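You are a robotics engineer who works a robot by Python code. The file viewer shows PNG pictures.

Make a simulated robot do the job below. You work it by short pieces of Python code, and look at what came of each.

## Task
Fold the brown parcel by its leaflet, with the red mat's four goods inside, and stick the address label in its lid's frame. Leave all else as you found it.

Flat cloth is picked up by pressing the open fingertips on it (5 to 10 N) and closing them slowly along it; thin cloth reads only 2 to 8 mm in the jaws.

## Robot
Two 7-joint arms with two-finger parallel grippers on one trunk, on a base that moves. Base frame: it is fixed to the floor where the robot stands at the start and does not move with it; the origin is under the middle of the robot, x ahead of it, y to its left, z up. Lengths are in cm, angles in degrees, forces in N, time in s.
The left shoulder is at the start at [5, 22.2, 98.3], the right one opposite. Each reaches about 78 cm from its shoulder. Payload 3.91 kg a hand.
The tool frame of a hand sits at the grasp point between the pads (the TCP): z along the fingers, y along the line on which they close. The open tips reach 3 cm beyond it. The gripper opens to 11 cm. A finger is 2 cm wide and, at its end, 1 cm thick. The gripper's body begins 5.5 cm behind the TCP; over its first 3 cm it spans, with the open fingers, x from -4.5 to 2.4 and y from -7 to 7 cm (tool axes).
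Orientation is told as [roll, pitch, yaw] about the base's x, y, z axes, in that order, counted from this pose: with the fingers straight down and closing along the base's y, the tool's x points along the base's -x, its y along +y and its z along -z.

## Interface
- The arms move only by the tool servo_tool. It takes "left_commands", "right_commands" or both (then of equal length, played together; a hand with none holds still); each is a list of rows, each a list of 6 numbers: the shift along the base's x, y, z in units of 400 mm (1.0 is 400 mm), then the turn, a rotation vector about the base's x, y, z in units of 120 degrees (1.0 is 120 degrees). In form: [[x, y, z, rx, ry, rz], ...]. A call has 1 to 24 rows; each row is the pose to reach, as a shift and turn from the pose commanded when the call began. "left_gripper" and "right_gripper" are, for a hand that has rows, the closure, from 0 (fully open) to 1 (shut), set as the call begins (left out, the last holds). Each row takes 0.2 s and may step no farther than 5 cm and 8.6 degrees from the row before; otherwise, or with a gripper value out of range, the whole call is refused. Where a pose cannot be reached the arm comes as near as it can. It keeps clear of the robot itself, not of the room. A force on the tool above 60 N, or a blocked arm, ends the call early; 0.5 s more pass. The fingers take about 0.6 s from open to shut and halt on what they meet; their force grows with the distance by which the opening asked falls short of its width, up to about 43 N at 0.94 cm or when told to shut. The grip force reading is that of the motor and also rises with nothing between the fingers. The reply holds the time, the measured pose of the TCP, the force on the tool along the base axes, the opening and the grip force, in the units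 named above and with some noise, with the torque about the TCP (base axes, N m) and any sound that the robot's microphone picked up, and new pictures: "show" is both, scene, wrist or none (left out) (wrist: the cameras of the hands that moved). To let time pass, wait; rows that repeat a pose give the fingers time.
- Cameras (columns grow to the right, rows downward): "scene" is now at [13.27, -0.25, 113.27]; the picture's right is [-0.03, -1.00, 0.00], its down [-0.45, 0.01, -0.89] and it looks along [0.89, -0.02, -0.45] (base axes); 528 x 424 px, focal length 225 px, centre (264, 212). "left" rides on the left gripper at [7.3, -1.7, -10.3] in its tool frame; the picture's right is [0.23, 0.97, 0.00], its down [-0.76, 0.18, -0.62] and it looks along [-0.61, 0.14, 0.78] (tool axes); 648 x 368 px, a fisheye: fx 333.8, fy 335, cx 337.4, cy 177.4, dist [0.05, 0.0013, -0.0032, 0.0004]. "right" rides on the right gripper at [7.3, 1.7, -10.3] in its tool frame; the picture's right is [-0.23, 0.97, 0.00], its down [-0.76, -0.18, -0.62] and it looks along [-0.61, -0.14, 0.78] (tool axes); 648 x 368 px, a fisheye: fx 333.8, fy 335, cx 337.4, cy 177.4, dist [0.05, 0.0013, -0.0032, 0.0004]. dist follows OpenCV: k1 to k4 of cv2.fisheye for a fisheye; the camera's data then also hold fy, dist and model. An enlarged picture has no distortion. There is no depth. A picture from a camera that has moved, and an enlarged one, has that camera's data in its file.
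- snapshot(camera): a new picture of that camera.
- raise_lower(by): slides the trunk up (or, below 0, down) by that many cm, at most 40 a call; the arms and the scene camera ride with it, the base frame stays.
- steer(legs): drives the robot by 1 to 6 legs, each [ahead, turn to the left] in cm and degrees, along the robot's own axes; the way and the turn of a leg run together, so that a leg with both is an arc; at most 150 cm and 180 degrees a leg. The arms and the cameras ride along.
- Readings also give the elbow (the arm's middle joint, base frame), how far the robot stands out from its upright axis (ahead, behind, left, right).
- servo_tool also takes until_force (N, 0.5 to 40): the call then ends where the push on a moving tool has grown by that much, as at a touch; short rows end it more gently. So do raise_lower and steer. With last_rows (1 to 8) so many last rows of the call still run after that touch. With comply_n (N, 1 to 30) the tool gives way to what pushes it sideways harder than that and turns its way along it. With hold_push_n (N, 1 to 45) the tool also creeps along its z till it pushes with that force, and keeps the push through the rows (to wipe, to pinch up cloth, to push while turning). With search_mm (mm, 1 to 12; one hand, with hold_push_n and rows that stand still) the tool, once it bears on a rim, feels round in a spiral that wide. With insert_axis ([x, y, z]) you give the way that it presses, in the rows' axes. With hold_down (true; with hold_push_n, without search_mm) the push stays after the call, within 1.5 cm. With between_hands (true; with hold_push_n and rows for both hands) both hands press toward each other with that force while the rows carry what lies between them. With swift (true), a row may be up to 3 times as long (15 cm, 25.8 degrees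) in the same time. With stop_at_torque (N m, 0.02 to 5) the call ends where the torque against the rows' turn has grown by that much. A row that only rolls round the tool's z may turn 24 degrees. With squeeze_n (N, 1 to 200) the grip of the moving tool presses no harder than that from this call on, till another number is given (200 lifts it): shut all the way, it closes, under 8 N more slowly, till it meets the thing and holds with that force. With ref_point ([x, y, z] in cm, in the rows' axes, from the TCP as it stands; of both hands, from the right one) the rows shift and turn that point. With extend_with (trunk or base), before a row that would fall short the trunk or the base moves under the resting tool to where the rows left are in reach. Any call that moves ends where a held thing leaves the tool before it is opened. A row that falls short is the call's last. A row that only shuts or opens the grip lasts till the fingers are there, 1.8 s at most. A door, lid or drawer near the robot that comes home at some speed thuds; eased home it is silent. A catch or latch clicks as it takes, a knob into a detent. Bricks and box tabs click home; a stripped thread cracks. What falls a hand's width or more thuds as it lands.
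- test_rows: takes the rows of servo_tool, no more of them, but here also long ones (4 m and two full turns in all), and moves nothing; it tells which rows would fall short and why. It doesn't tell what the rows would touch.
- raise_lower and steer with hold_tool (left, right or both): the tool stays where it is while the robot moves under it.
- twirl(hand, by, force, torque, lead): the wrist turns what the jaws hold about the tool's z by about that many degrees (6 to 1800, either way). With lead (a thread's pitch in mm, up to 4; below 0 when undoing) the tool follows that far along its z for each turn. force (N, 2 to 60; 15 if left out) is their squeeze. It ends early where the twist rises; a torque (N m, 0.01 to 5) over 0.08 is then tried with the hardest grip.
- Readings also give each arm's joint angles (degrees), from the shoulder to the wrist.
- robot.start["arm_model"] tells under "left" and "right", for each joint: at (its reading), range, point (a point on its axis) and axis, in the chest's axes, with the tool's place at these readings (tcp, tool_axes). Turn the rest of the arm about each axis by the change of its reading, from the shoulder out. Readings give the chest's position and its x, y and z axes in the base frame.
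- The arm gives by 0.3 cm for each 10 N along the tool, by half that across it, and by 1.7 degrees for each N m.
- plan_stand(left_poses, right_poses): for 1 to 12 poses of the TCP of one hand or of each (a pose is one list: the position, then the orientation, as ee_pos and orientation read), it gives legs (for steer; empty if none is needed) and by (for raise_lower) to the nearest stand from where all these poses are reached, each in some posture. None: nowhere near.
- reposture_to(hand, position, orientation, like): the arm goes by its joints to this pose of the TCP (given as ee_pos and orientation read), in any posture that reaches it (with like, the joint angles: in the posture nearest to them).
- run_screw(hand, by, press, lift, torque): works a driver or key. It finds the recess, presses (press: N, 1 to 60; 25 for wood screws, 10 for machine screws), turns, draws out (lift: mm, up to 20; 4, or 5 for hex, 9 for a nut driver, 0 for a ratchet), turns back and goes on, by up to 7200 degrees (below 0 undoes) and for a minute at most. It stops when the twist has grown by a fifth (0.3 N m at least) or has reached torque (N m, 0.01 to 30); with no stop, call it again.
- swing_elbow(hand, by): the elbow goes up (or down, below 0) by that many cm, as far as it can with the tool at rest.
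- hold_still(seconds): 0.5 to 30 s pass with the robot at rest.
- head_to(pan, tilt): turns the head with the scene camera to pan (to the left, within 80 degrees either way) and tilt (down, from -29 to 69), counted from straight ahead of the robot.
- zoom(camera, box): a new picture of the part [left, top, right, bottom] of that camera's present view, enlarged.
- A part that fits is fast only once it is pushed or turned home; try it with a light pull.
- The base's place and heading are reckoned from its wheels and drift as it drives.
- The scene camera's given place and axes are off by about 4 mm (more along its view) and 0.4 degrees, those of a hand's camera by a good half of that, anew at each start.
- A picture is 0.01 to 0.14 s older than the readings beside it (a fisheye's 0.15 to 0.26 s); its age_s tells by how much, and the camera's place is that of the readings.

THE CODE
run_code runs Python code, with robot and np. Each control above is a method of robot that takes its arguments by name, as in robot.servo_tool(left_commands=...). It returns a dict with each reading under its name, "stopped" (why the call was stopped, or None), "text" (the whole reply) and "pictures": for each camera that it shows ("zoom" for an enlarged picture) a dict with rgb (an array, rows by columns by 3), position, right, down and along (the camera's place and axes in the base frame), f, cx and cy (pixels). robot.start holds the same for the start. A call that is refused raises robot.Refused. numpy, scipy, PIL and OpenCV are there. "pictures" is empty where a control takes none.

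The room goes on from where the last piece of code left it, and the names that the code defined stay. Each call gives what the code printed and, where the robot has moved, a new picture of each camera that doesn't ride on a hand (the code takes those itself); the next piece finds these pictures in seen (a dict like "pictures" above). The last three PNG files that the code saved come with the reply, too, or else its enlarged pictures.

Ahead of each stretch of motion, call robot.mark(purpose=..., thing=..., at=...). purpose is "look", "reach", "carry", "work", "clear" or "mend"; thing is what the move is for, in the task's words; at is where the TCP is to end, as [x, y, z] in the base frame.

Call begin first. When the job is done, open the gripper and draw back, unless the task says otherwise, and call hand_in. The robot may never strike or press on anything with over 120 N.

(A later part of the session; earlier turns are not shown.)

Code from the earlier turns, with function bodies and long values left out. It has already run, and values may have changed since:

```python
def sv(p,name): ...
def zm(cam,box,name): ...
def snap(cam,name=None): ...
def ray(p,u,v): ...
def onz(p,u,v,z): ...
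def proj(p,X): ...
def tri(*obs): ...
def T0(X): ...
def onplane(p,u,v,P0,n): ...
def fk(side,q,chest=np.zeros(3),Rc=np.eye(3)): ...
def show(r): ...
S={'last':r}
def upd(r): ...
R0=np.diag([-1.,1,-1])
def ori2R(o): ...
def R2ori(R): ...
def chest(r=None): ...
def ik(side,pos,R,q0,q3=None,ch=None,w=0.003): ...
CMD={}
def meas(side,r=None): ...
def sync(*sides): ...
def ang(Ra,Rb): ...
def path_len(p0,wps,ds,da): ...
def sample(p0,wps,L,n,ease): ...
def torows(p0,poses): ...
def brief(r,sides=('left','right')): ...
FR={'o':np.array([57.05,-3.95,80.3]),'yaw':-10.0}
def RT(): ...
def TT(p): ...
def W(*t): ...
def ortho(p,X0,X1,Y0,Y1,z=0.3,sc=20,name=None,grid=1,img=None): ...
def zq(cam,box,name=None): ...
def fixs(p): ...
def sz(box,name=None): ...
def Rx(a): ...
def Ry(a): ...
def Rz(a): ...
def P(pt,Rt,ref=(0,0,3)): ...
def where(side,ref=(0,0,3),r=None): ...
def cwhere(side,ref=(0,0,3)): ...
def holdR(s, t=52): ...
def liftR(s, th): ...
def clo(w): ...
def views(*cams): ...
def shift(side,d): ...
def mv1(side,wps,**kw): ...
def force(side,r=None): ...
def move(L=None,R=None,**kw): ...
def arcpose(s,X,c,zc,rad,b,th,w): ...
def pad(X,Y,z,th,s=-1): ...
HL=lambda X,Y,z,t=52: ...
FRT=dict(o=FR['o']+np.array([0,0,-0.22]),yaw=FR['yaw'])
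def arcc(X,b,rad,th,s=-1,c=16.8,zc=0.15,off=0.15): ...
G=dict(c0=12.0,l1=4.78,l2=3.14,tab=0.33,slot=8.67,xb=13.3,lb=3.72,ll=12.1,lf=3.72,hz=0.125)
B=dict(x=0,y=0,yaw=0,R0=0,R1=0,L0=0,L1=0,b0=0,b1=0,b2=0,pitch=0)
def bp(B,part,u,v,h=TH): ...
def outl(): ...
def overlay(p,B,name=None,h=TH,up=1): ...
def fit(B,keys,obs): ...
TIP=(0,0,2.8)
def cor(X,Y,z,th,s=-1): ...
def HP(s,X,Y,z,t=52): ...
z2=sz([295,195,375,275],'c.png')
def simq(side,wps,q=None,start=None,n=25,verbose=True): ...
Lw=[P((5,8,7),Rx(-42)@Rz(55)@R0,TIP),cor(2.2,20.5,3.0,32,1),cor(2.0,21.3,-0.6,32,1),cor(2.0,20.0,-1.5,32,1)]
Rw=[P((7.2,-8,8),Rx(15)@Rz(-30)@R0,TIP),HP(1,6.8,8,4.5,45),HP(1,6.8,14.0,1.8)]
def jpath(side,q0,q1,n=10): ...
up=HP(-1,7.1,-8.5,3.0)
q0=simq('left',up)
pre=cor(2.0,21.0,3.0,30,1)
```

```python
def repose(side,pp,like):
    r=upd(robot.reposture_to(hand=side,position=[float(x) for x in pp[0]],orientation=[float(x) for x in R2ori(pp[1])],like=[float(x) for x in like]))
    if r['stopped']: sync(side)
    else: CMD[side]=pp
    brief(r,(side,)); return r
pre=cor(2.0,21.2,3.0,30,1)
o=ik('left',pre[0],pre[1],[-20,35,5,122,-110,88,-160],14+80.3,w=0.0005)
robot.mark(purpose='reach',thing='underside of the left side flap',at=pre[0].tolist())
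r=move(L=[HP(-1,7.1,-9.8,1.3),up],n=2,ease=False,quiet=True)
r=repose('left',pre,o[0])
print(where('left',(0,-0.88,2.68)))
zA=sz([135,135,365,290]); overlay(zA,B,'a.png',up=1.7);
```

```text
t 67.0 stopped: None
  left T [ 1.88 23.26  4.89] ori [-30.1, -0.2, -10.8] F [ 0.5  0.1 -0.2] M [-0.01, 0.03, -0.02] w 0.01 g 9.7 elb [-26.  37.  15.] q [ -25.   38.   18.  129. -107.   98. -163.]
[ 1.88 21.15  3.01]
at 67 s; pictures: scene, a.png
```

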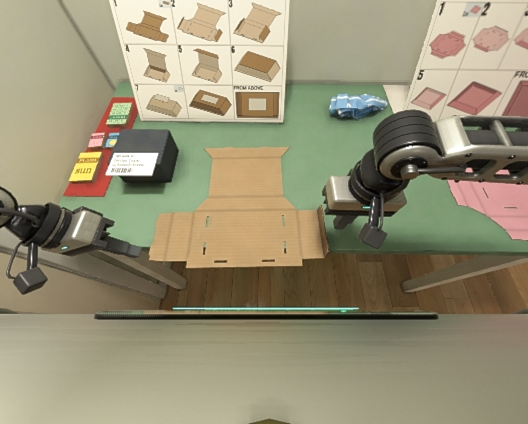

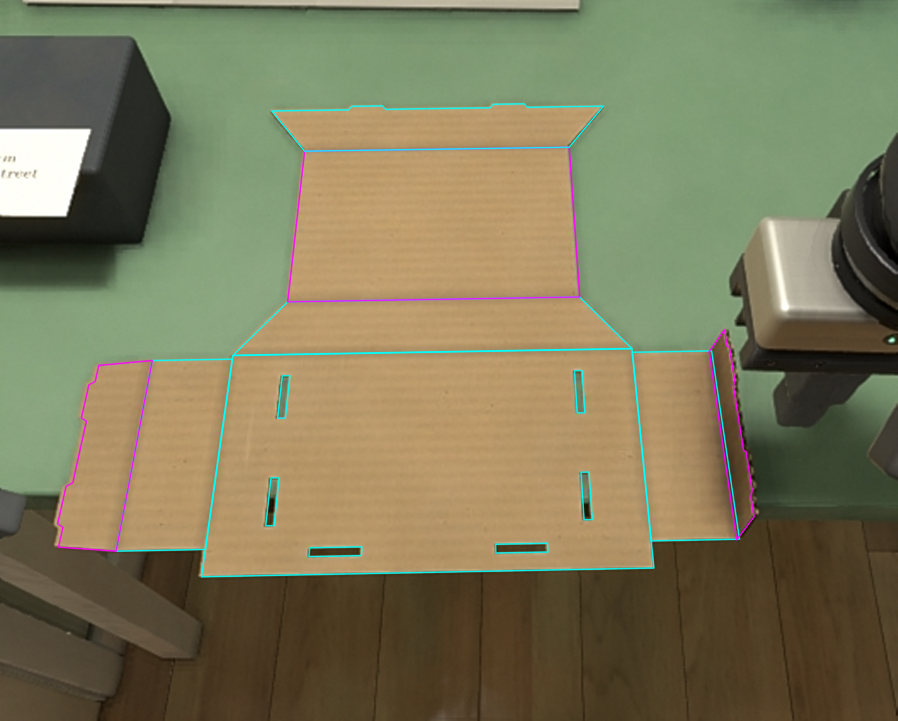

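```python
def reorigin():
    FR['o']=W(B['x'],B['y'],0); FR['yaw']+=B['yaw']; B.update(x=0,y=0,yaw=0)
B['y']+=0.03; reorigin()
CL=(0,-0.88,2.68)
Rw=[P((7.2,-10,8),Rx(15)@Rz(-25)@R0,TIP),HP(1,7.2,7,4.5,45),HP(1,7.2,13.5,2.0)]
Lw=[cor(2.7,21.2,1.0,30,1),cor(2.7,21.0,-0.6,30,1),cor(2.7,20.0,-1.6,30,1)]
simq('right',Rw);simq('left',Lw)
robot.mark(purpose='reach',thing='left sloping panel, to hold it down',at=HP(1,7.2,13.6,0)[0].tolist())
r=move(L=Lw,R=Rw)
r=move(R=HP(1,7.2,13.6,-0.2),n=3,hold=1)
print(where('right',TIP),where('left',CL))
v=views('left','right')
```

```text
right q [  38.   15.  -78.  103. -127.   45.  -15.] elbow [  0. -32.  14.] outermost [  1. -48.  30.] min z 14.1 err 0.0 0.0
left q [ -26.   34.   12.  124. -114.   92. -166.] elbow [-26.  36.  14.] outermost [-25.  38.  15.] min z 14.2 err 0.0 0.0
t 71.2 stopped: None
  left T [ 2.72 22.16  0.28] ori [-30.1, 0.0, -8.6] F [0.1 0.1 0. ] M [0.01, 0.02, 0.03] w 0.01 g 10.0 elb [-25.  38.  15.] q [ -28.   38.   11.  124. -112.   88. -164.]
  right T [ 7.57 11.55  3.48] ori [0.0, 52.2, -98.4] F [ 0.1 -0.2 -0.2] M [0.01, 0.0, 0.02] w 0.0 g 32.8 elb [  1. -31.  14.] q [  39.   14.  -79.  102. -126.   44.  -16.]
  >> left joints allow a turn about the tool's z of: [10.0, -350.0]
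  >> right joints allow a turn about the tool's z of: [130.0, -230.0]
t 72.1 stopped: None
  right T [ 7.42 11.76  2.5 ] ori [0.7, 53.7, -97.8] F [-0.3 -0.1 17.9] M [0.31, -0.06, 0.03] w 0.0 g 33.5 elb [  0. -31.  14.] q [  38.   14.  -80.  100. -126.   41.  -19.]
  >> right joints allow a turn about the tool's z of: [130.0, -230.0]
[ 7.41 14.02  0.84] [ 2.65 20.06 -1.62]
at 72 s; pictures: scene, a.png, b.png
```

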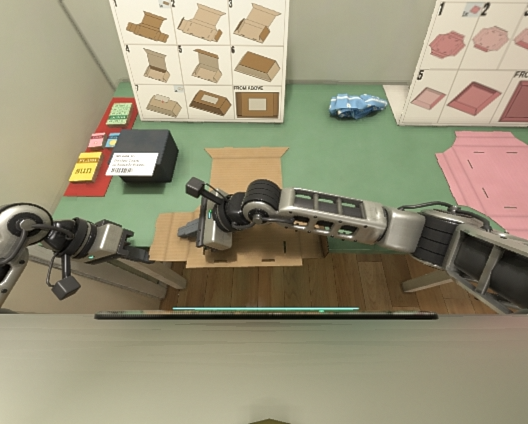

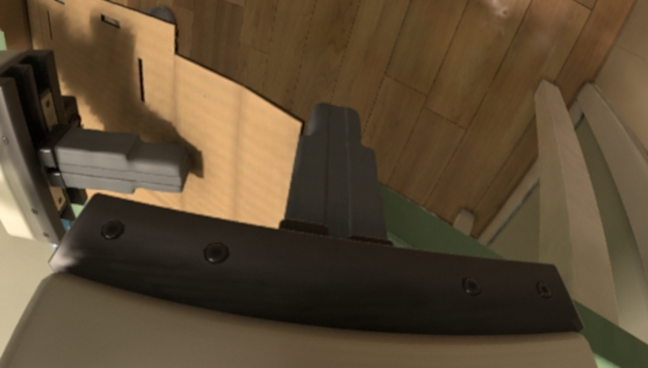

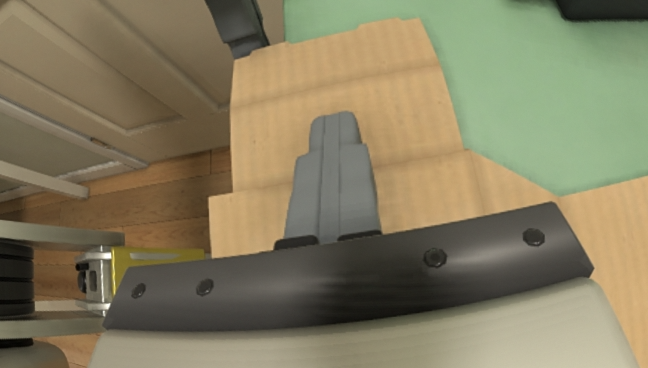

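```python
Lw=[cor(2.7,19.4,-1.4,30,1),cor(2.7,19.05,0,30,1),cor(2.7,18.65,1.4,30,1)]+[arcc(X,b,rad,th,1,c=16.75) for X,b,rad,th in [(2.7,58,2.45,30),(2.8,72,2.45,30),(3.8,88,2.45,28),(5.0,104,2.45,26),(6.2,120,2.4,23),(6.8,133,2.3,20)]]
simq('left',Lw)
robot.mark(purpose='work',thing='fold the left end panel (step 2)',at=Lw[-1][0].tolist())
r=move(R=shift('right',(0,-0.1,-0.3)),n=1,quiet=True)
r=move(L=Lw,n=18,hold=1)
print(where('left',CL),force('right'))
v=views('left','right')
zA=sz([135,135,365,290]); overlay(zA,B,'c.png',up=1.7);
```

```text
left q [  -6.   38.   -8.  130. -124.  100. -144.] elbow [-17.  37.  13.] outermost [-24.  38.  15.] min z 13.1 err 0.0 0.0
t 76.5 stopped: None
  left T [ 6.63 17.13  4.33] ori [-19.8, 0.4, -8.9] F [-3.3  2.8  1.9] M [0.04, 0.02, -0.07] w 0.01 g 9.6 elb [-17.  38.  14.] q [  -5.   41.  -10.  130. -121.   98. -141.]
  >> left joints allow a turn about the tool's z of: [40.0, -330.0]
[ 6.61 15.39  2.11] [-0.41  0.04 22.1 ]
at 76 s; pictures: scene, a.png, b.png, c.png
```

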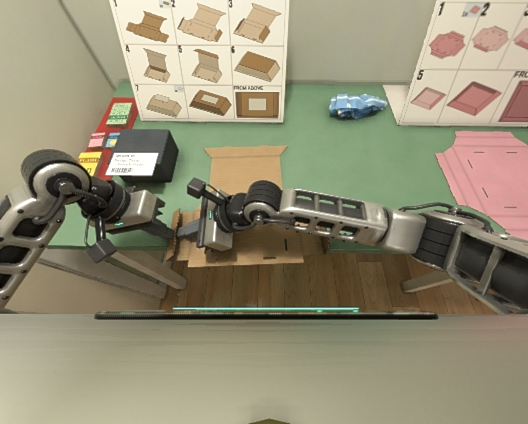

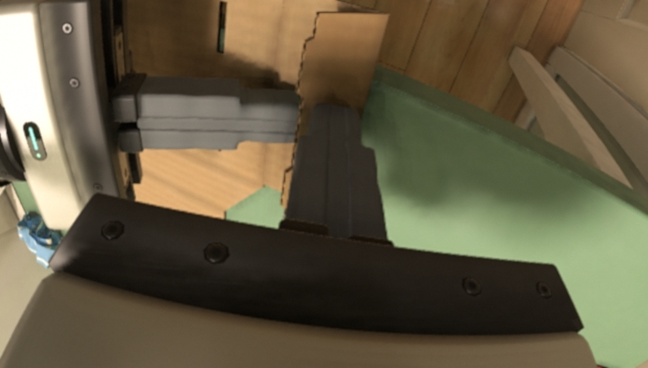

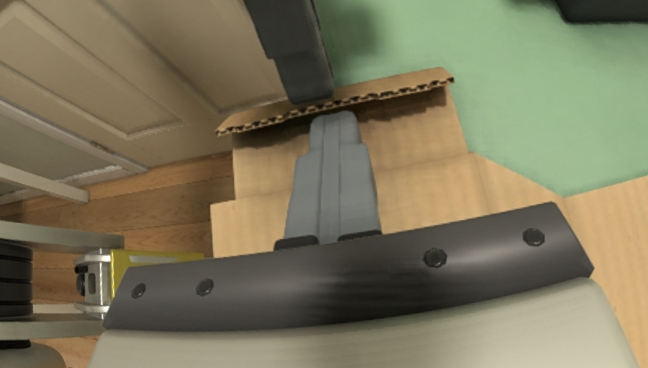

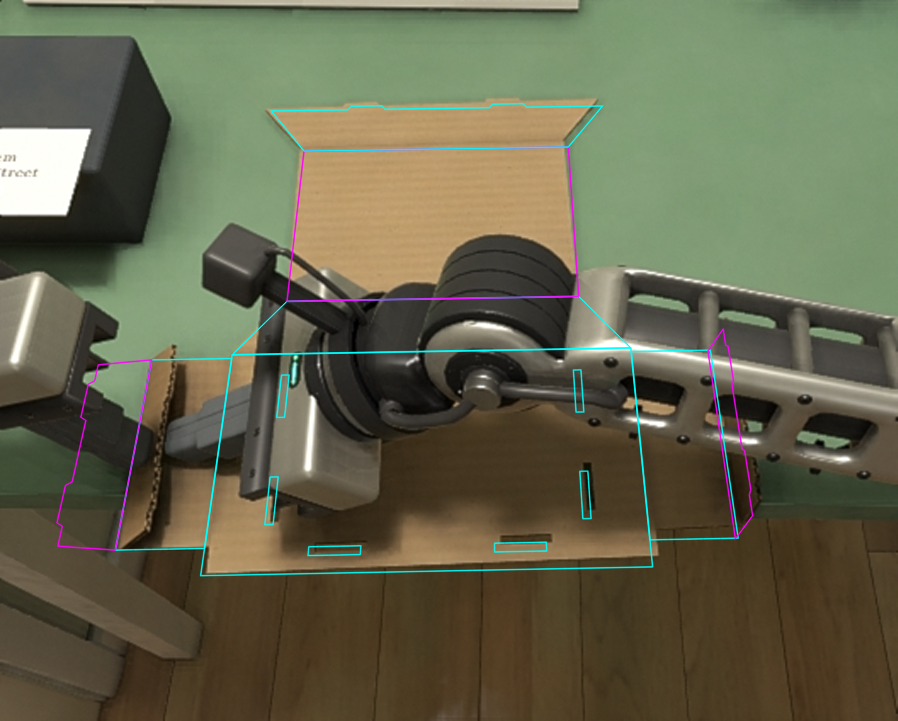

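```python
robot.mark(purpose='work',thing='hold the floor panel down',at=HP(1,7.8,-0.8,-0.3)[0].tolist())
r=move(R=[HP(1,7.3,13.5,1.0),HP(1,7.3,12.3,1.6),HP(1,7.6,5,2.4),HP(1,7.8,-0.5,1.7),HP(1,7.8,-0.8,0.9),HP(1,7.8,-1.0,-0.3)],n=9)
Lw=[arcc(6.9,148,2.3,12,1,c=16.75),arcc(7.0,160,2.3,5,1,c=16.75),cor(7.0,14.4,0.5,2,1)]
simq('left',Lw)
robot.mark(purpose='work',thing='fold the left end panel (step 2)',at=Lw[-1][0].tolist())
r=move(L=Lw,n=6,hold=3,squeeze_n=200)
print(where('left',CL),force('right'))
v=views('left','right')
```

```text
t 78.6 stopped: None
  right T [ 7.84 -2.98  2.42] ori [1.2, 53.8, -97.7] F [ 0.4 -0.2 23.1] M [0.43, -0.07, -0.01] w 0.0 g 33.1 elb [ -3. -45.  19.] q [  38.   42.  -78.  114. -105.   35.  -38.]
  >> right joints allow a turn about the tool's z of: [240.0, -210.0]
left q [   7.   36.  -29.  130. -141.  111. -131.] elbow [-12.  36.  13.] outermost [-17.  38.  14.] min z 12.7 err 0.0 0.0
t 80.5 stopped: None
  left T [ 6.85 15.54  3.7 ] ori [-2.4, 0.0, -9.1] F [-4.2  3.1 10.8] M [-0.01, 0.08, -0.02] w 0.01 g 9.7 elb [-10.  38.  15.] q [  12.   43.  -36.  131. -134.  106. -125.]
  >> left joints allow a turn about the tool's z of: [60.0, -310.0]
[ 6.85 14.55  1.06] [ 0.24  0.44 20.9 ]
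at 81 s; pictures: scene, a.png, b.png
```

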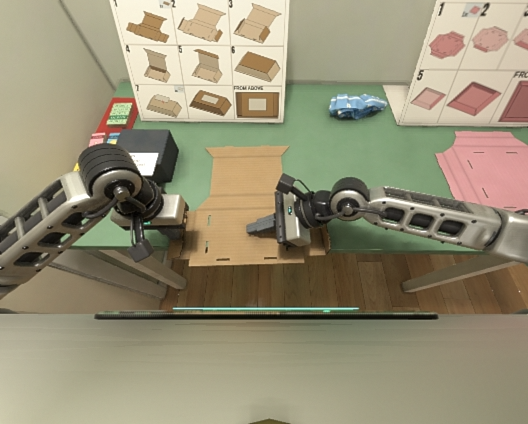

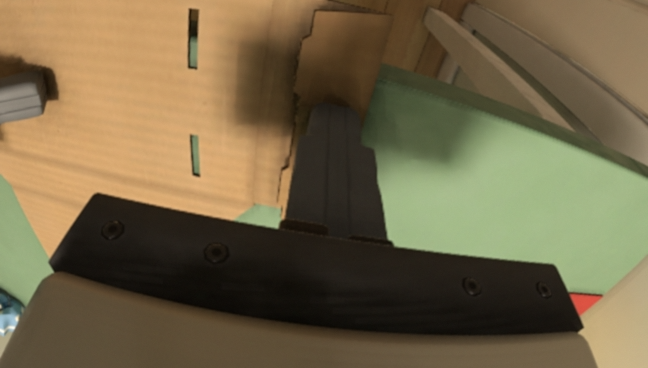

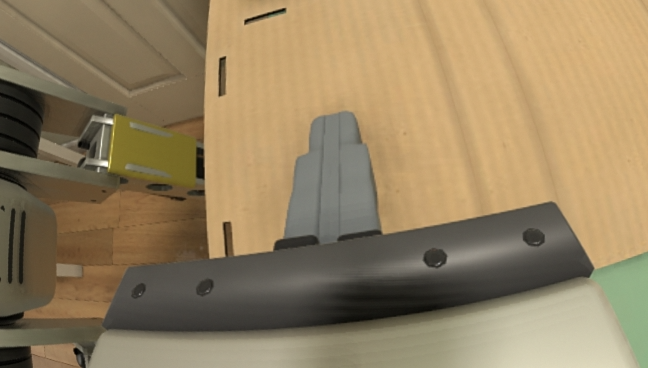

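```python
w=5.0
def pad(X,Y,z,th,s,w_=None): return P((X,Y,z),liftR(s,th),(0,s*(w_ or w)/2,2.75))
Lw=[cor(7.0,14.5,2.2,2,1),cor(7.5,13,4.5,2,1),cor(9,8.5,7,2,1)]
simq('left',Lw)
robot.mark(purpose='clear',thing='left end panel',at=Lw[-1][0].tolist())
r=move(L=Lw,R=[HP(1,7.8,-1.0,0.0),HP(1,7.8,-1.0,1.5),HP(1,9,-8,8,45)],n=6)
print(r['stands out'],r['robot x, y, heading'])
zA=sz([135,135,365,290]); overlay(zA,B,'c.png',up=1.7);
```

```text
left q [  34.   35.  -48.  129. -124.  115. -109.] elbow [-1. 34. 17.] outermost [-10.  38.  15.] min z 14.6 err 0.0 0.0
t 82.3 stopped: None
  left T [9.14 9.38 9.68] ori [-2.2, 0.2, -9.0] F [-0.6 -0.5 -1.2] M [0.0, 0.03, 0.03] w 0.01 g 10.0 elb [ 0. 36. 20.] q [  41.   39.  -56.  130. -119.  109. -105.]
  right T [ 9.12 -9.9  10.07] ori [0.3, 45.1, -98.1] F [-0.4  0.   0.7] M [-0.05, 0.0, 0.05] w 0.0 g 33.5 elb [ -3. -49.  25.] q [ 48.  55. -73. 126. -97.  49. -32.]
  >> left joints allow a turn about the tool's z of: [70.0, -280.0]
  >> right joints allow a turn about the tool's z of: [200.0, -140.0]
[37.3, 29.3, 46.7, 51.9] [28.48, -2.31, -9.9]
at 82 s; pictures: scene, c.png
```

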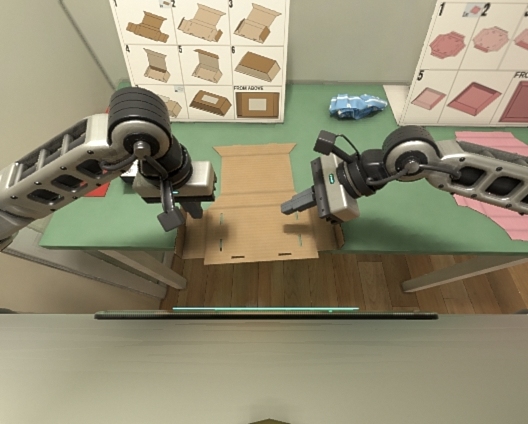

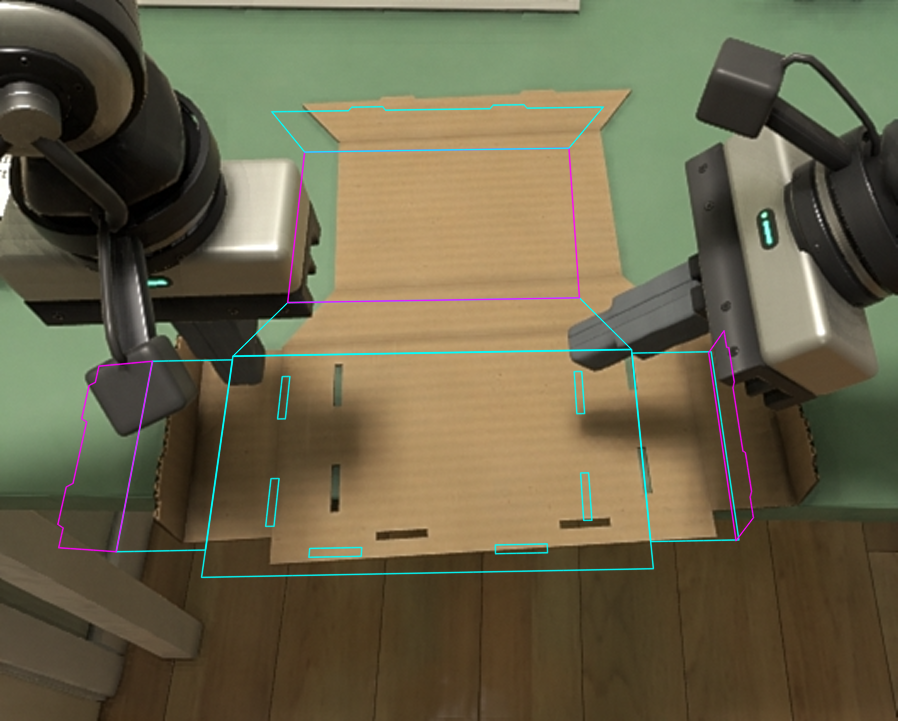

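```python
k=1.7
B['L1']=86
fit(B,['x','y','yaw'],[(zA,('base',12,0),(270/k,564/k)),(zA,('base',-12,0),(716/k,537/k)),(zA,('b2',11.7,G['lf']),(303/k,104/k)),(zA,('b2',-11.7,G['lf']),(631/k,90/k))])
fit(B,['L1'],[(zA,('L1',1.75,G['l2']),(161/k,516/k))])
overlay(zA,B,'c.png',up=1.7)
def TTT(p): return (Rz(FRT['yaw']).T@(np.array(p,float)-FRT['o'])).round(2)
def WT(*t): return Rz(FRT['yaw'])@np.array(t if len(t)==3 else t[0],float)+FRT['o']
reorigin(); print(FR,TTT(FR['o']))
print('table edge',TT(WT(-1.5,18,0)),TT(WT(-2.0,-20,0)),'handle',TT(WT(-9,45,22.5)),TT(WT(-24,45,22.5)),'casing',TT(WT(0,48.9,0)))
def simq(side,wps,q=None,start=None,n=25,verbose=True):
    q=np.array(q if q is not None else S['last'][side+'_joint angles'],float); start=start or CMD[side]
    wps=[wps] if isinstance(wps,tuple) else wps
    Ls=path_len(start,wps,1,3); err=0; E=[]; ea=0
    for p,Rm in sample(start,wps,Ls,n,False):
        q,e1,e2,el=ik(side,p,Rm,q,w=0.001); E.append(TTT(el)); err=max(err,e1); ea=max(ea,e2)
    E=np.array(E); dh=np.min(np.sqrt((E[:,0]-np.clip(E[:,0],-24,-8))**2+(E[:,1]-45)**2+(E[:,2]-22.5)**2))
    if verbose: print(side,'q',q.round(),'elbow(T)',E[-1].round(),'outermost',E[np.abs(E[:,1]).argmax()].round(),'min z',E[:,2].min().round(1),'handle',dh.round(1),'err',round(err,2),round(ea,1))
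    return q
Lw=[pad(7.2,17.8,4.5,4,1),pad(7.2,17.6,0.2,4,1),pad(7.2,15,3.5,0,1),pad(7.2,12,4.2,-5,1),pad(7.2,9.5,3,-12,1)]
simq('left',Lw)
for zz in (34,39):
    o=ik('left',CMD['left'][0],CMD['left'][1],S['last']['left_joint angles'],zz+80.3,w=0.0005); print(o[0].round(),TTT(o[3]).round())
    simq('left',Lw,q=o[0])
```

```text
{'x': 1.12, 'y': -3.57, 'yaw': 2.44} res 0.04
{'L1': 84.99} res 0.26
{'o': array([51.56, -6.28, 80.28]), 'yaw': np.float64(-6.367066147976859)} [-4.7  -3.05  0.  ]
table edge [ 4.53 20.8   0.  ] [  1.62 -17.09   0.  ] handle [-1.25 48.22 22.5 ] [-16.22  49.17  22.5 ] casing [ 7.98 51.55  0.  ]
left q [  49.   21.  -76.  116. -127.  115.  -91.] elbow(T) [-2. 28. 18.] outermost [-10.  40.  20.] min z 17.0 handle 5.8 err 0.0 0.0
[  84.   45. -102.  130. -104.   78.  -93.] [-1. 39. 34.]
left q [  78.   21. -106.  116. -106.   89.  -78.] elbow(T) [ 5. 28. 31.] outermost [-4. 42. 33.] min z 30.7 handle 10.5 err 0.0 0.0
[  97.   42. -117.  130. -100.   68.  -91.] [ 0. 38. 39.]
left q [  90.   17. -117.  116. -100.   78.  -75.] elbow(T) [ 6. 26. 36.] outermost [-2. 40. 38.] min z 35.3 handle 15.4 err 0.0 0.0
at 82 s; pictures: c.png
```

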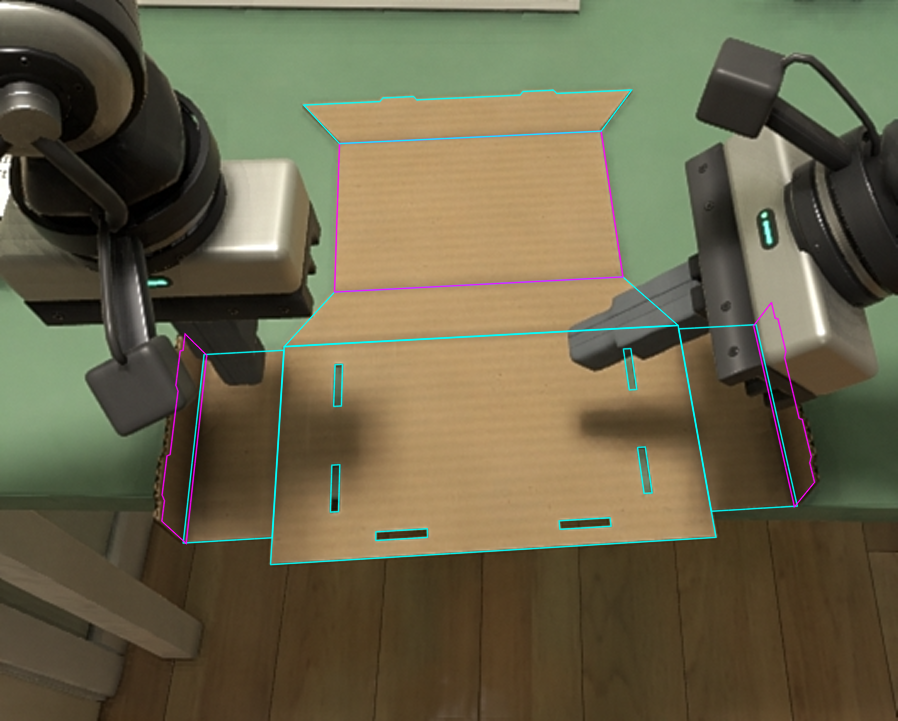

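```python
q=np.array(S['last']['left_joint angles']); dm=99
for zz in range(20,43,2):
    q,e1,e2,el=ik('left',CMD['left'][0],CMD['left'][1],q,zz+80.3,w=0.0005); E=TTT(el)
    dh=np.sqrt((E[0]-np.clip(E[0],-24,-8))**2+(E[1]-45)**2+(E[2]-22.5)**2); dm=min(dm,dh); print(zz,E.round(1),dh.round(1),q.round())
if dm>=8.3:
    robot.mark(purpose='reach',thing='left side flap, elbow clear of the door handle',at=CMD['left'][0].tolist())
    r=upd(robot.swing_elbow(hand='left',by=21)); brief(r,('left',)); print(TTT(r['left_elbow']),r['stands out'])
```

```text
20 [-6.2 36.8 20. ] 8.7 [  43.   40.  -58.  130. -119.  107. -104.]
22 [-5.3 37.7 22. ] 7.8 [  48.   42.  -64.  130. -116.  103. -102.]
24 [-4.4 38.4 24. ] 7.7 [  54.   44.  -70.  130. -114.   99. -100.]
26 [-3.6 38.8 26. ] 8.3 [  60.   45.  -76.  130. -111.   95.  -98.]
28 [-2.9 39.1 28. ] 9.5 [  66.   46.  -83.  130. -109.   91.  -97.]
30 [-2.2 39.2 30. ] 11.1 [  72.   46.  -89.  130. -108.   86.  -95.]
32 [-1.6 39.1 32. ] 12.9 [  78.   46.  -96.  130. -106.   82.  -94.]
34 [-1.1 38.9 34. ] 14.8 [  84.   45. -102.  130. -104.   78.  -93.]
36 [-0.6 38.5 36. ] 16.7 [  89.   44. -108.  130. -103.   74.  -92.]
38 [-0.1 38.  38. ] 18.8 [  95.   43. -114.  130. -101.   70.  -91.]
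40 [ 0.3 37.2 40. ] 20.9 [ 100.   41. -120.  130.  -99.   65.  -90.]
42 [ 0.6 36.3 42. ] 23.1 [ 105.   38. -125.  130.  -98.   61.  -89.]
at 82 s; pictures: none, as the robot has not moved
```

```python
pp=P((10,6.5,7),liftR(1,2),TIP)
q=simq('left',pp); dm=99
for zz in range(20,43,2):
    q,e1,e2,el=ik('left',pp[0],pp[1],q,zz+80.3,w=0.0005); E=TTT(el)
    dm=min(dm,np.sqrt((E[0]-np.clip(E[0],-24,-8))**2+(E[1]-45)**2+(E[2]-22.5)**2))
print(dm)
if dm>=10:
    robot.mark(purpose='reach',thing='left side flap, elbow clear of the door handle',at=pp[0].tolist())
    r=move(L=pp,left_gripper=clo(w),squeeze_n=200)
    r=upd(robot.swing_elbow(hand='left',by=float(80.3+41.5-r['left_elbow'][2]))); brief(r,('left',)); print(TTT(r['left_elbow']),r['stands out'])
    simq('left',Lw)
```

```text
left q [  45.   26.  -60.  121. -123.  112.  -99.] elbow(T) [-3. 31. 18.] outermost [-6. 36. 19.] min z 18.2 handle 9.4 err 0.0 0.0
14.532563435264958
t 83.4 stopped: None
  left T [10.14  6.44  9.8 ] ori [-2.0, 0.3, -6.6] F [-0.6 -0.9  0. ] M [-0.02, -0.02, 0.04] w 4.98 g 0.0 elb [ 6. 35. 22.] q [  54.   30.  -69.  120. -116.  104.  -96.]
  >> left joints allow a turn about the tool's z of: [80.0, -270.0]
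t 85.3 stopped: None
  left T [10.14  6.5   9.81] ori [-2.1, 0.3, -6.7] F [-0.3  0.4  0.1] M [0.01, -0.02, 0.01] w 4.98 g 0.0 elb [11. 33. 42.] q [ 103.   26. -120.  121.  -92.   61.  -85.]
[ 3.75 30.74 41.72] [38.1, 29.3, 40.5, 51.9]
left q [  97.   13. -123.  116.  -95.   70.  -74.] elbow(T) [ 6. 24. 39.] outermost [-1. 39. 41.] min z 38.2 handle 18.9 err 0.0 0.0
at 85 s; pictures: scene
```

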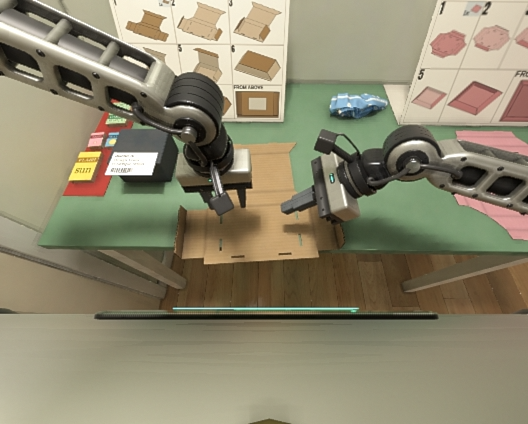

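```python
def side_pt(s,a,b,r2,off=0):
    "(Y,z) of a point on the end panel at r2 from its crease, off outward of its mid-plane"
    a_=np.radians(a);c=np.radians(a+b)
    return np.array([s*(12+4.78*np.cos(a_)+r2*np.cos(c)+off*np.sin(c)),0.125+4.78*np.sin(a_)+r2*np.sin(c)-off*np.cos(c)])
def slope_pt(s,a,r1,off=0.125):
    a_=np.radians(a); return np.array([s*(12+r1*np.cos(a_)+off*np.sin(a_)),0.125+r1*np.sin(a_)-off*np.cos(a_)])
def pinch(s,a,b,r2=1.1,X=7.2):
    y,z=side_pt(s,a,b,r2); return P((X,y,z),liftR(s,90-a-b),TIP)
Lw=[P((7.6,14.5,6.0),liftR(1,4),TIP),pinch(1,0,85,4.6),pinch(1,0,85,1.1)]
Rw=[HP(1,7.4,-1.5,3.0),HP(1,7.2,-0.8,1.2),HP(1,7.2,-1.0,-0.2)]
simq('left',Lw)
robot.mark(purpose='reach',thing='left end panel, to lift the left side flap',at=Lw[-1][0].tolist())
r=move(L=Lw,R=Rw,left_gripper=clo(2.6),n=10,hold=1)
print(TTT(r['left_elbow']),where('left',TIP))
v=views('left','right')
overlay(v['left'],B,'c.png',up=1.5);
```

```text
left q [  99.   48. -134.  131. -111.   53.  -90.] elbow(T) [-2. 40. 39.] outermost [-3. 41. 41.] min z 38.6 handle 17.8 err 0.0 0.0
t 88.4 stopped: None
  left T [ 7.   17.05  3.98] ori [-5.1, 0.1, -6.2] F [-0.1 -0.  -0.3] M [-0.03, -0.01, 0.01] w 2.6 g 0.1 elb [ 4. 44. 37.] q [  93.   51. -127.  130. -112.   58.  -92.]
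  right T [ 7.45 -2.98  2.68] ori [1.0, 53.5, -95.3] F [-0.5  1.1 19.7] M [0.37, -0.01, 0.0] w 0.0 g 33.3 elb [ -7. -42.  20.] q [ 38.  47. -77. 112. -92.  37. -51.]
  >> left joints allow a turn about the tool's z of: [80.0, -270.0]
  >> right joints allow a turn about the tool's z of: [220.0, -120.0]
[-3.67 41.14 36.79] [ 7.   16.8   1.19]
at 88 s; pictures: scene, a.png, b.png, c.png
```

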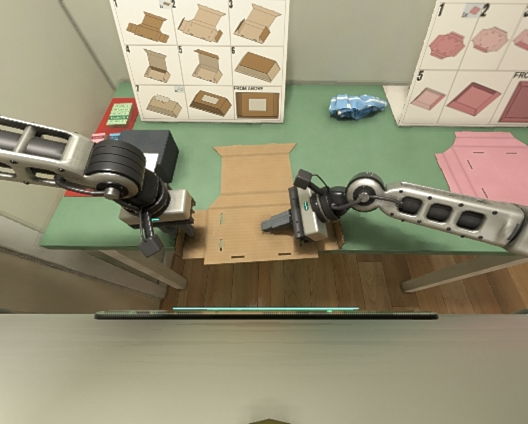

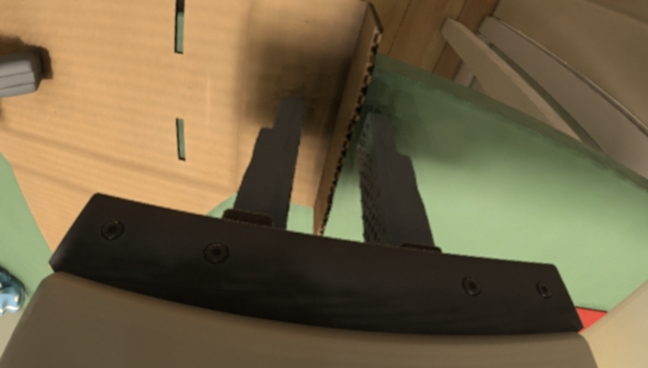

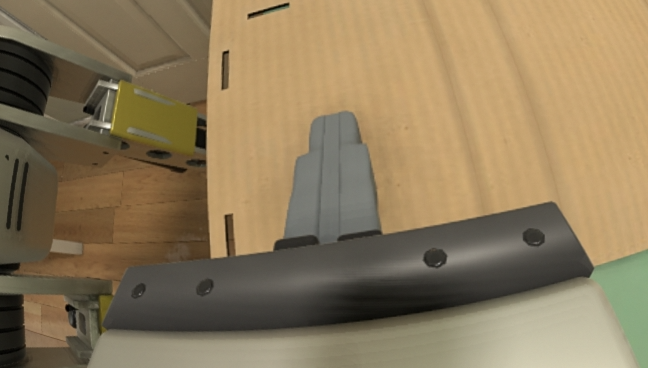

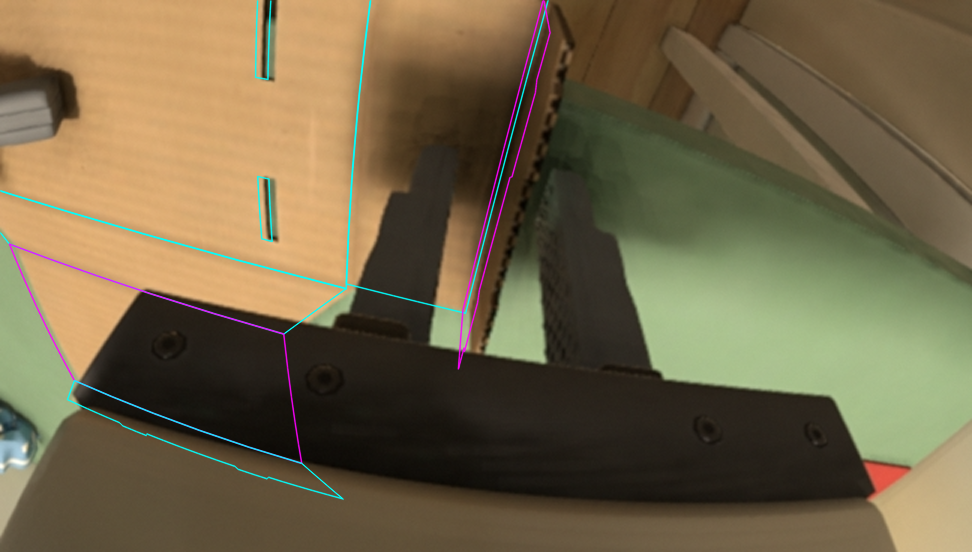

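```python
def pinch(s,a,b,r2=1.1,X=7.2,off=0.15):
    y,z=side_pt(s,a,b,r2,off); return P((X,y,z),liftR(s,90-a-b),TIP)
robot.mark(purpose='work',thing='fold the left side wall (step 3)',at=pinch(1,50,62)[0].tolist())
r=move(L=pinch(1,0,85),n=1,hold=2,left_gripper=1,squeeze_n=25)
if r['left_gripper_width']<0.5:
    Lw=[pinch(1,a_,85-a_*23/50) for a_ in (10,20,30,40,50)]
    r=move(L=Lw,n=9,hold=1)
    print(force('right'))
v=views('left','right')
zA=sz([165,185,275,275],'c.png')
```

```text
t 89.5 stopped: None
  left T [ 7.19 17.44  4.  ] ori [-4.8, -0.1, -6.2] F [-0.2  2.5 -0.1] M [0.12, 0.06, -0.03] w 0.18 g 42.6 elb [ 4. 44. 36.] q [  92.   52. -126.  130. -112.   59.  -93.]
  >> left joints allow a turn about the tool's z of: [80.0, -270.0]
t 91.7 stopped: None
  left T [ 7.15 13.74  7.38] ori [22.1, -0.1, -6.4] F [-2.4  2.5 -2.3] M [0.09, -0.03, -0.02] w 0.18 g 26.9 elb [12. 32. 38.] q [  95.   24. -121.  123.  -97.   85.  -78.]
  >> left joints allow a turn about the tool's z of: [90.0, -250.0]
[ 0.35 -0.46 19.8 ]
at 92 s; pictures: scene, a.png, b.png, c.png
```

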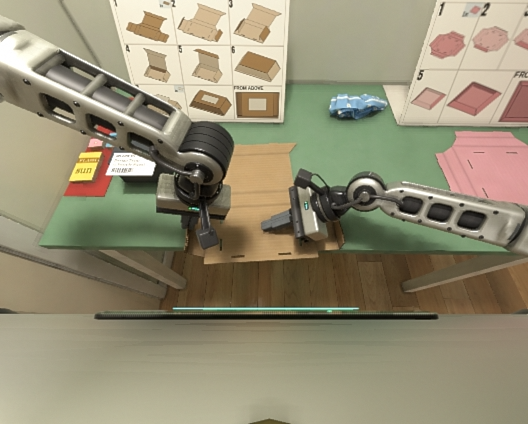

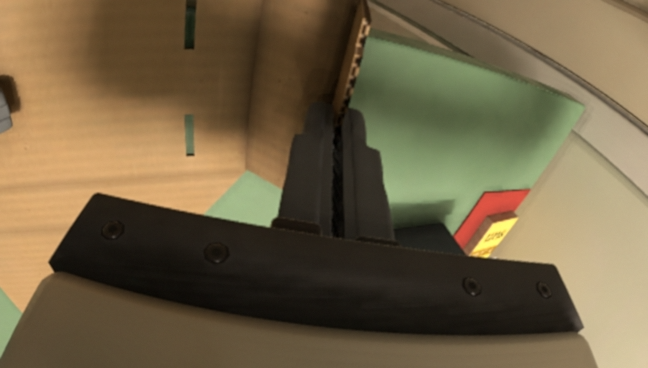

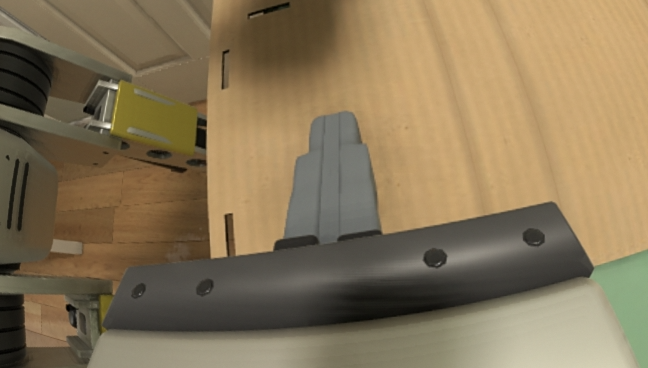

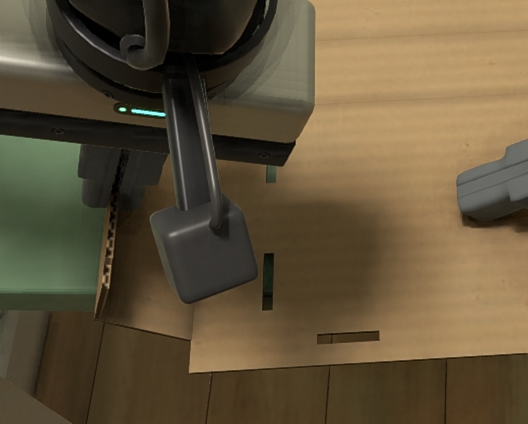

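```python
w=4.2
Lw=[pad(7.2,17.0,5.4,-15,1),pad(7.2,17.3,2.6,0,1)]
r=move(L=Lw,n=5,left_gripper=clo(w),squeeze_n=200)
print(TTT(r['left_elbow']))
v=views('left')
zA=sz([165,185,275,275],'c.png')
b=dict(B); b.update(L0=22,L1=80); overlay(zA,b,'c.png'); overlay(v['left'],b,'b.png',up=1.5);
```

```text
t 93.8 stopped: None
  left T [ 7.23 15.31  5.36] ori [0.1, -0.4, -6.4] F [ 0.   0.5 -0.7] M [-0.02, 0.0, -0.02] w 4.2 g 0.1 elb [ 7. 41. 37.] q [  92.   44. -122.  130. -110.   66.  -87.]
  >> left joints allow a turn about the tool's z of: [90.0, -270.0]
[-0.71 38.78 36.77]
at 94 s; pictures: scene, a.png, c.png, b.png
```

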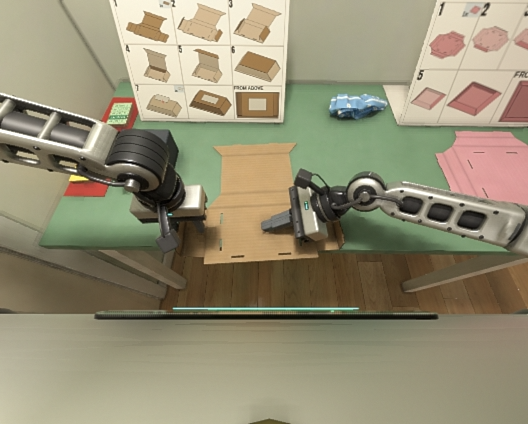

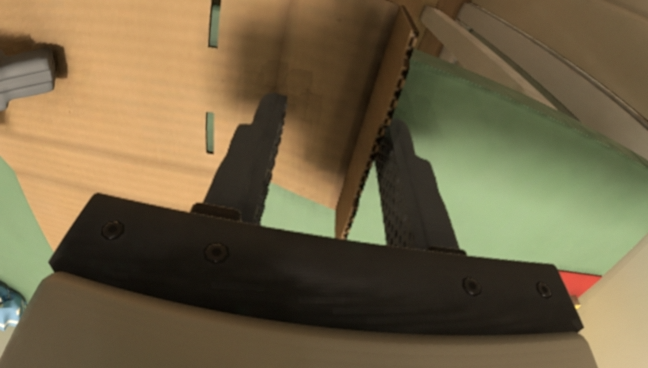

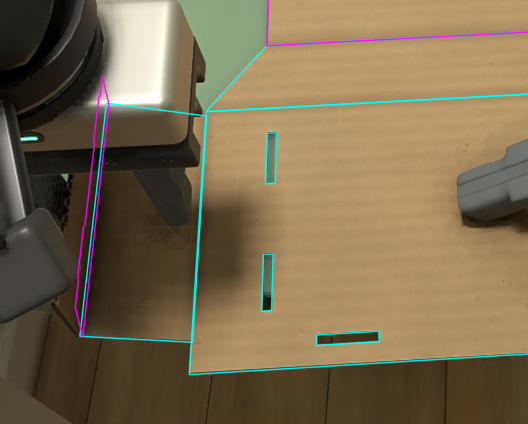

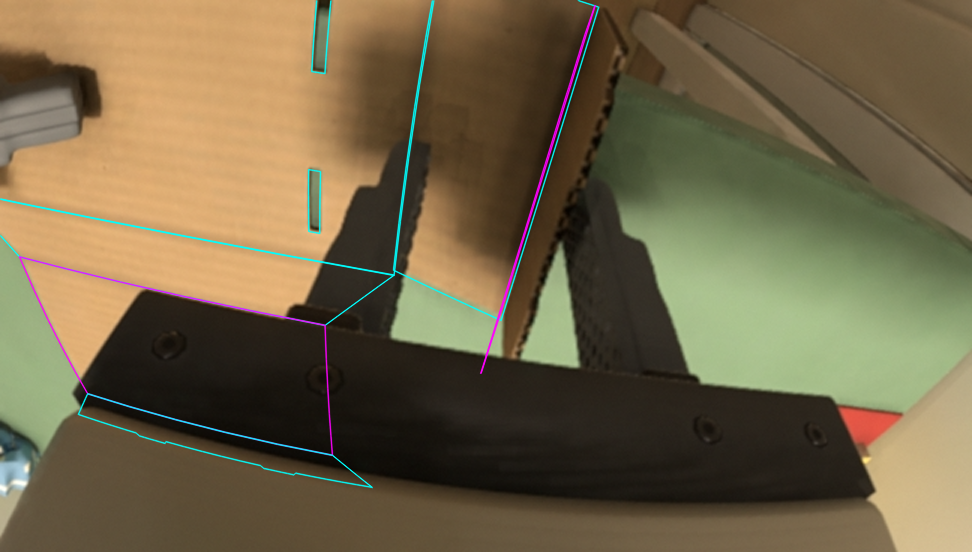

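```python
w=4.8
def padcorner(s,a,d,th,X=7.2):
    c=slope_pt(s,a,4.85,0.2); t=np.radians(th)
    return pad(X,c[0]-s*d*np.sin(t),c[1]-d*np.cos(t),th,s)
def padslope(s,a,r1,th,X=7.2,w_=None):
    c=slope_pt(s,a,r1,0.15); return pad(X,c[0],c[1],th,s,w_)
Lw=[pad(7.2,17.1,1.2,4,1),pad(7.2,16.8,0.55,4,1)]+[padcorner(1,a_,d,th) for a_,d,th in [(22,1.25,4),(32,1.25,4),(44,1.25,4),(56,1.3,5),(68,1.6,6),(80,1.9,7)]]+[padslope(1,a_,r1,th) for a_,r1,th in [(92,2.9,8),(104,2.9,10),(116,2.9,12),(127,2.9,14)]]
simq('left',Lw)
robot.mark(purpose='work',thing='fold the left side wall (step 3)',at=Lw[-1][0].tolist())
r=move(L=Lw,n=20,hold=1,left_gripper=clo(w))
print(force('right'),TTT(r['left_elbow']))
v=views('left','right')
b=dict(B); b.update(L0=125,L1=70); overlay(v['left'],b,'c.png',up=1.5);
```

```text
left q [  88.   41. -117.  128. -111.   55.  -85.] elbow(T) [ 0. 37. 35.] outermost [-1. 39. 36.] min z 35.0 handle 15.8 err 0.0 0.0
t 98.1 stopped: None
  left T [7.3  8.94 5.74] ori [-13.6, 0.0, -6.3] F [-0.7  4.1  0.3] M [0.12, 0.0, -0.06] w 4.83 g 2.0 elb [ 7. 40. 35.] q [  87.   42. -116.  128. -111.   56.  -85.]
  >> left joints allow a turn about the tool's z of: [100.0, -270.0]
[ 0.19  0.12 19.4 ] [-0.15 37.64 34.86]
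at 98 s; pictures: scene, a.png, b.png, c.png
```

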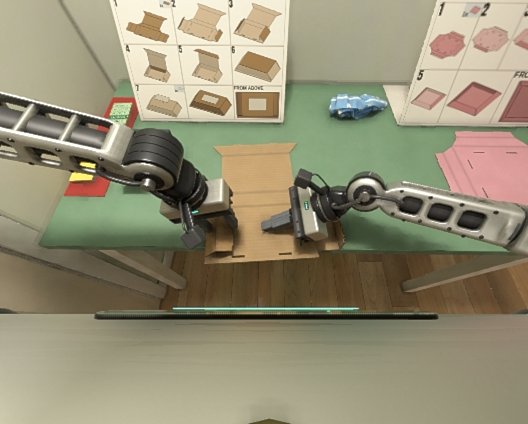

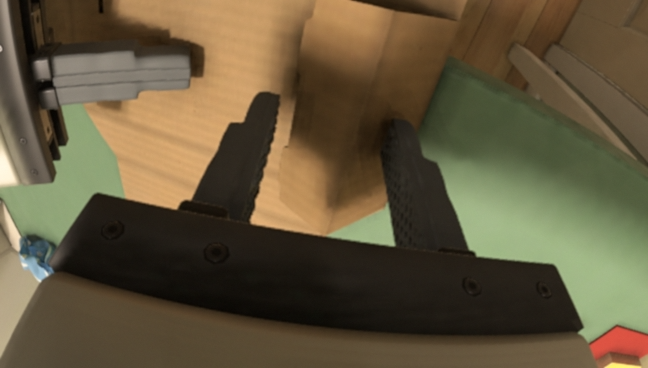

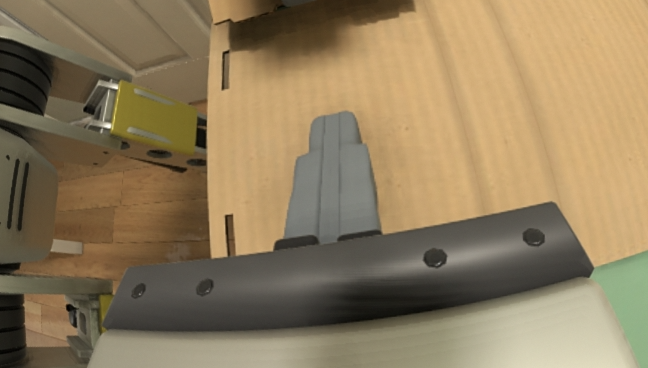

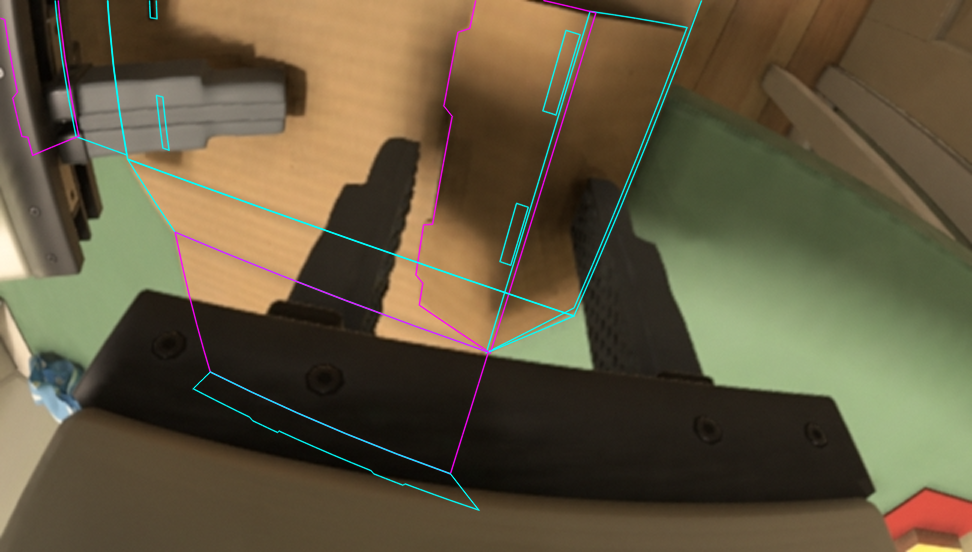

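```python
zA=sz([196,218,250,268],'a.png'); overlay(zA,b,'b.png',h=0.125,up=1.6)
zl=zq('left',[240,0,480,200]); overlay(zl,b,'c.png',h=0.0,up=1.3);
```

```text
at 98 s; pictures: a.png, b.png, c.png
```

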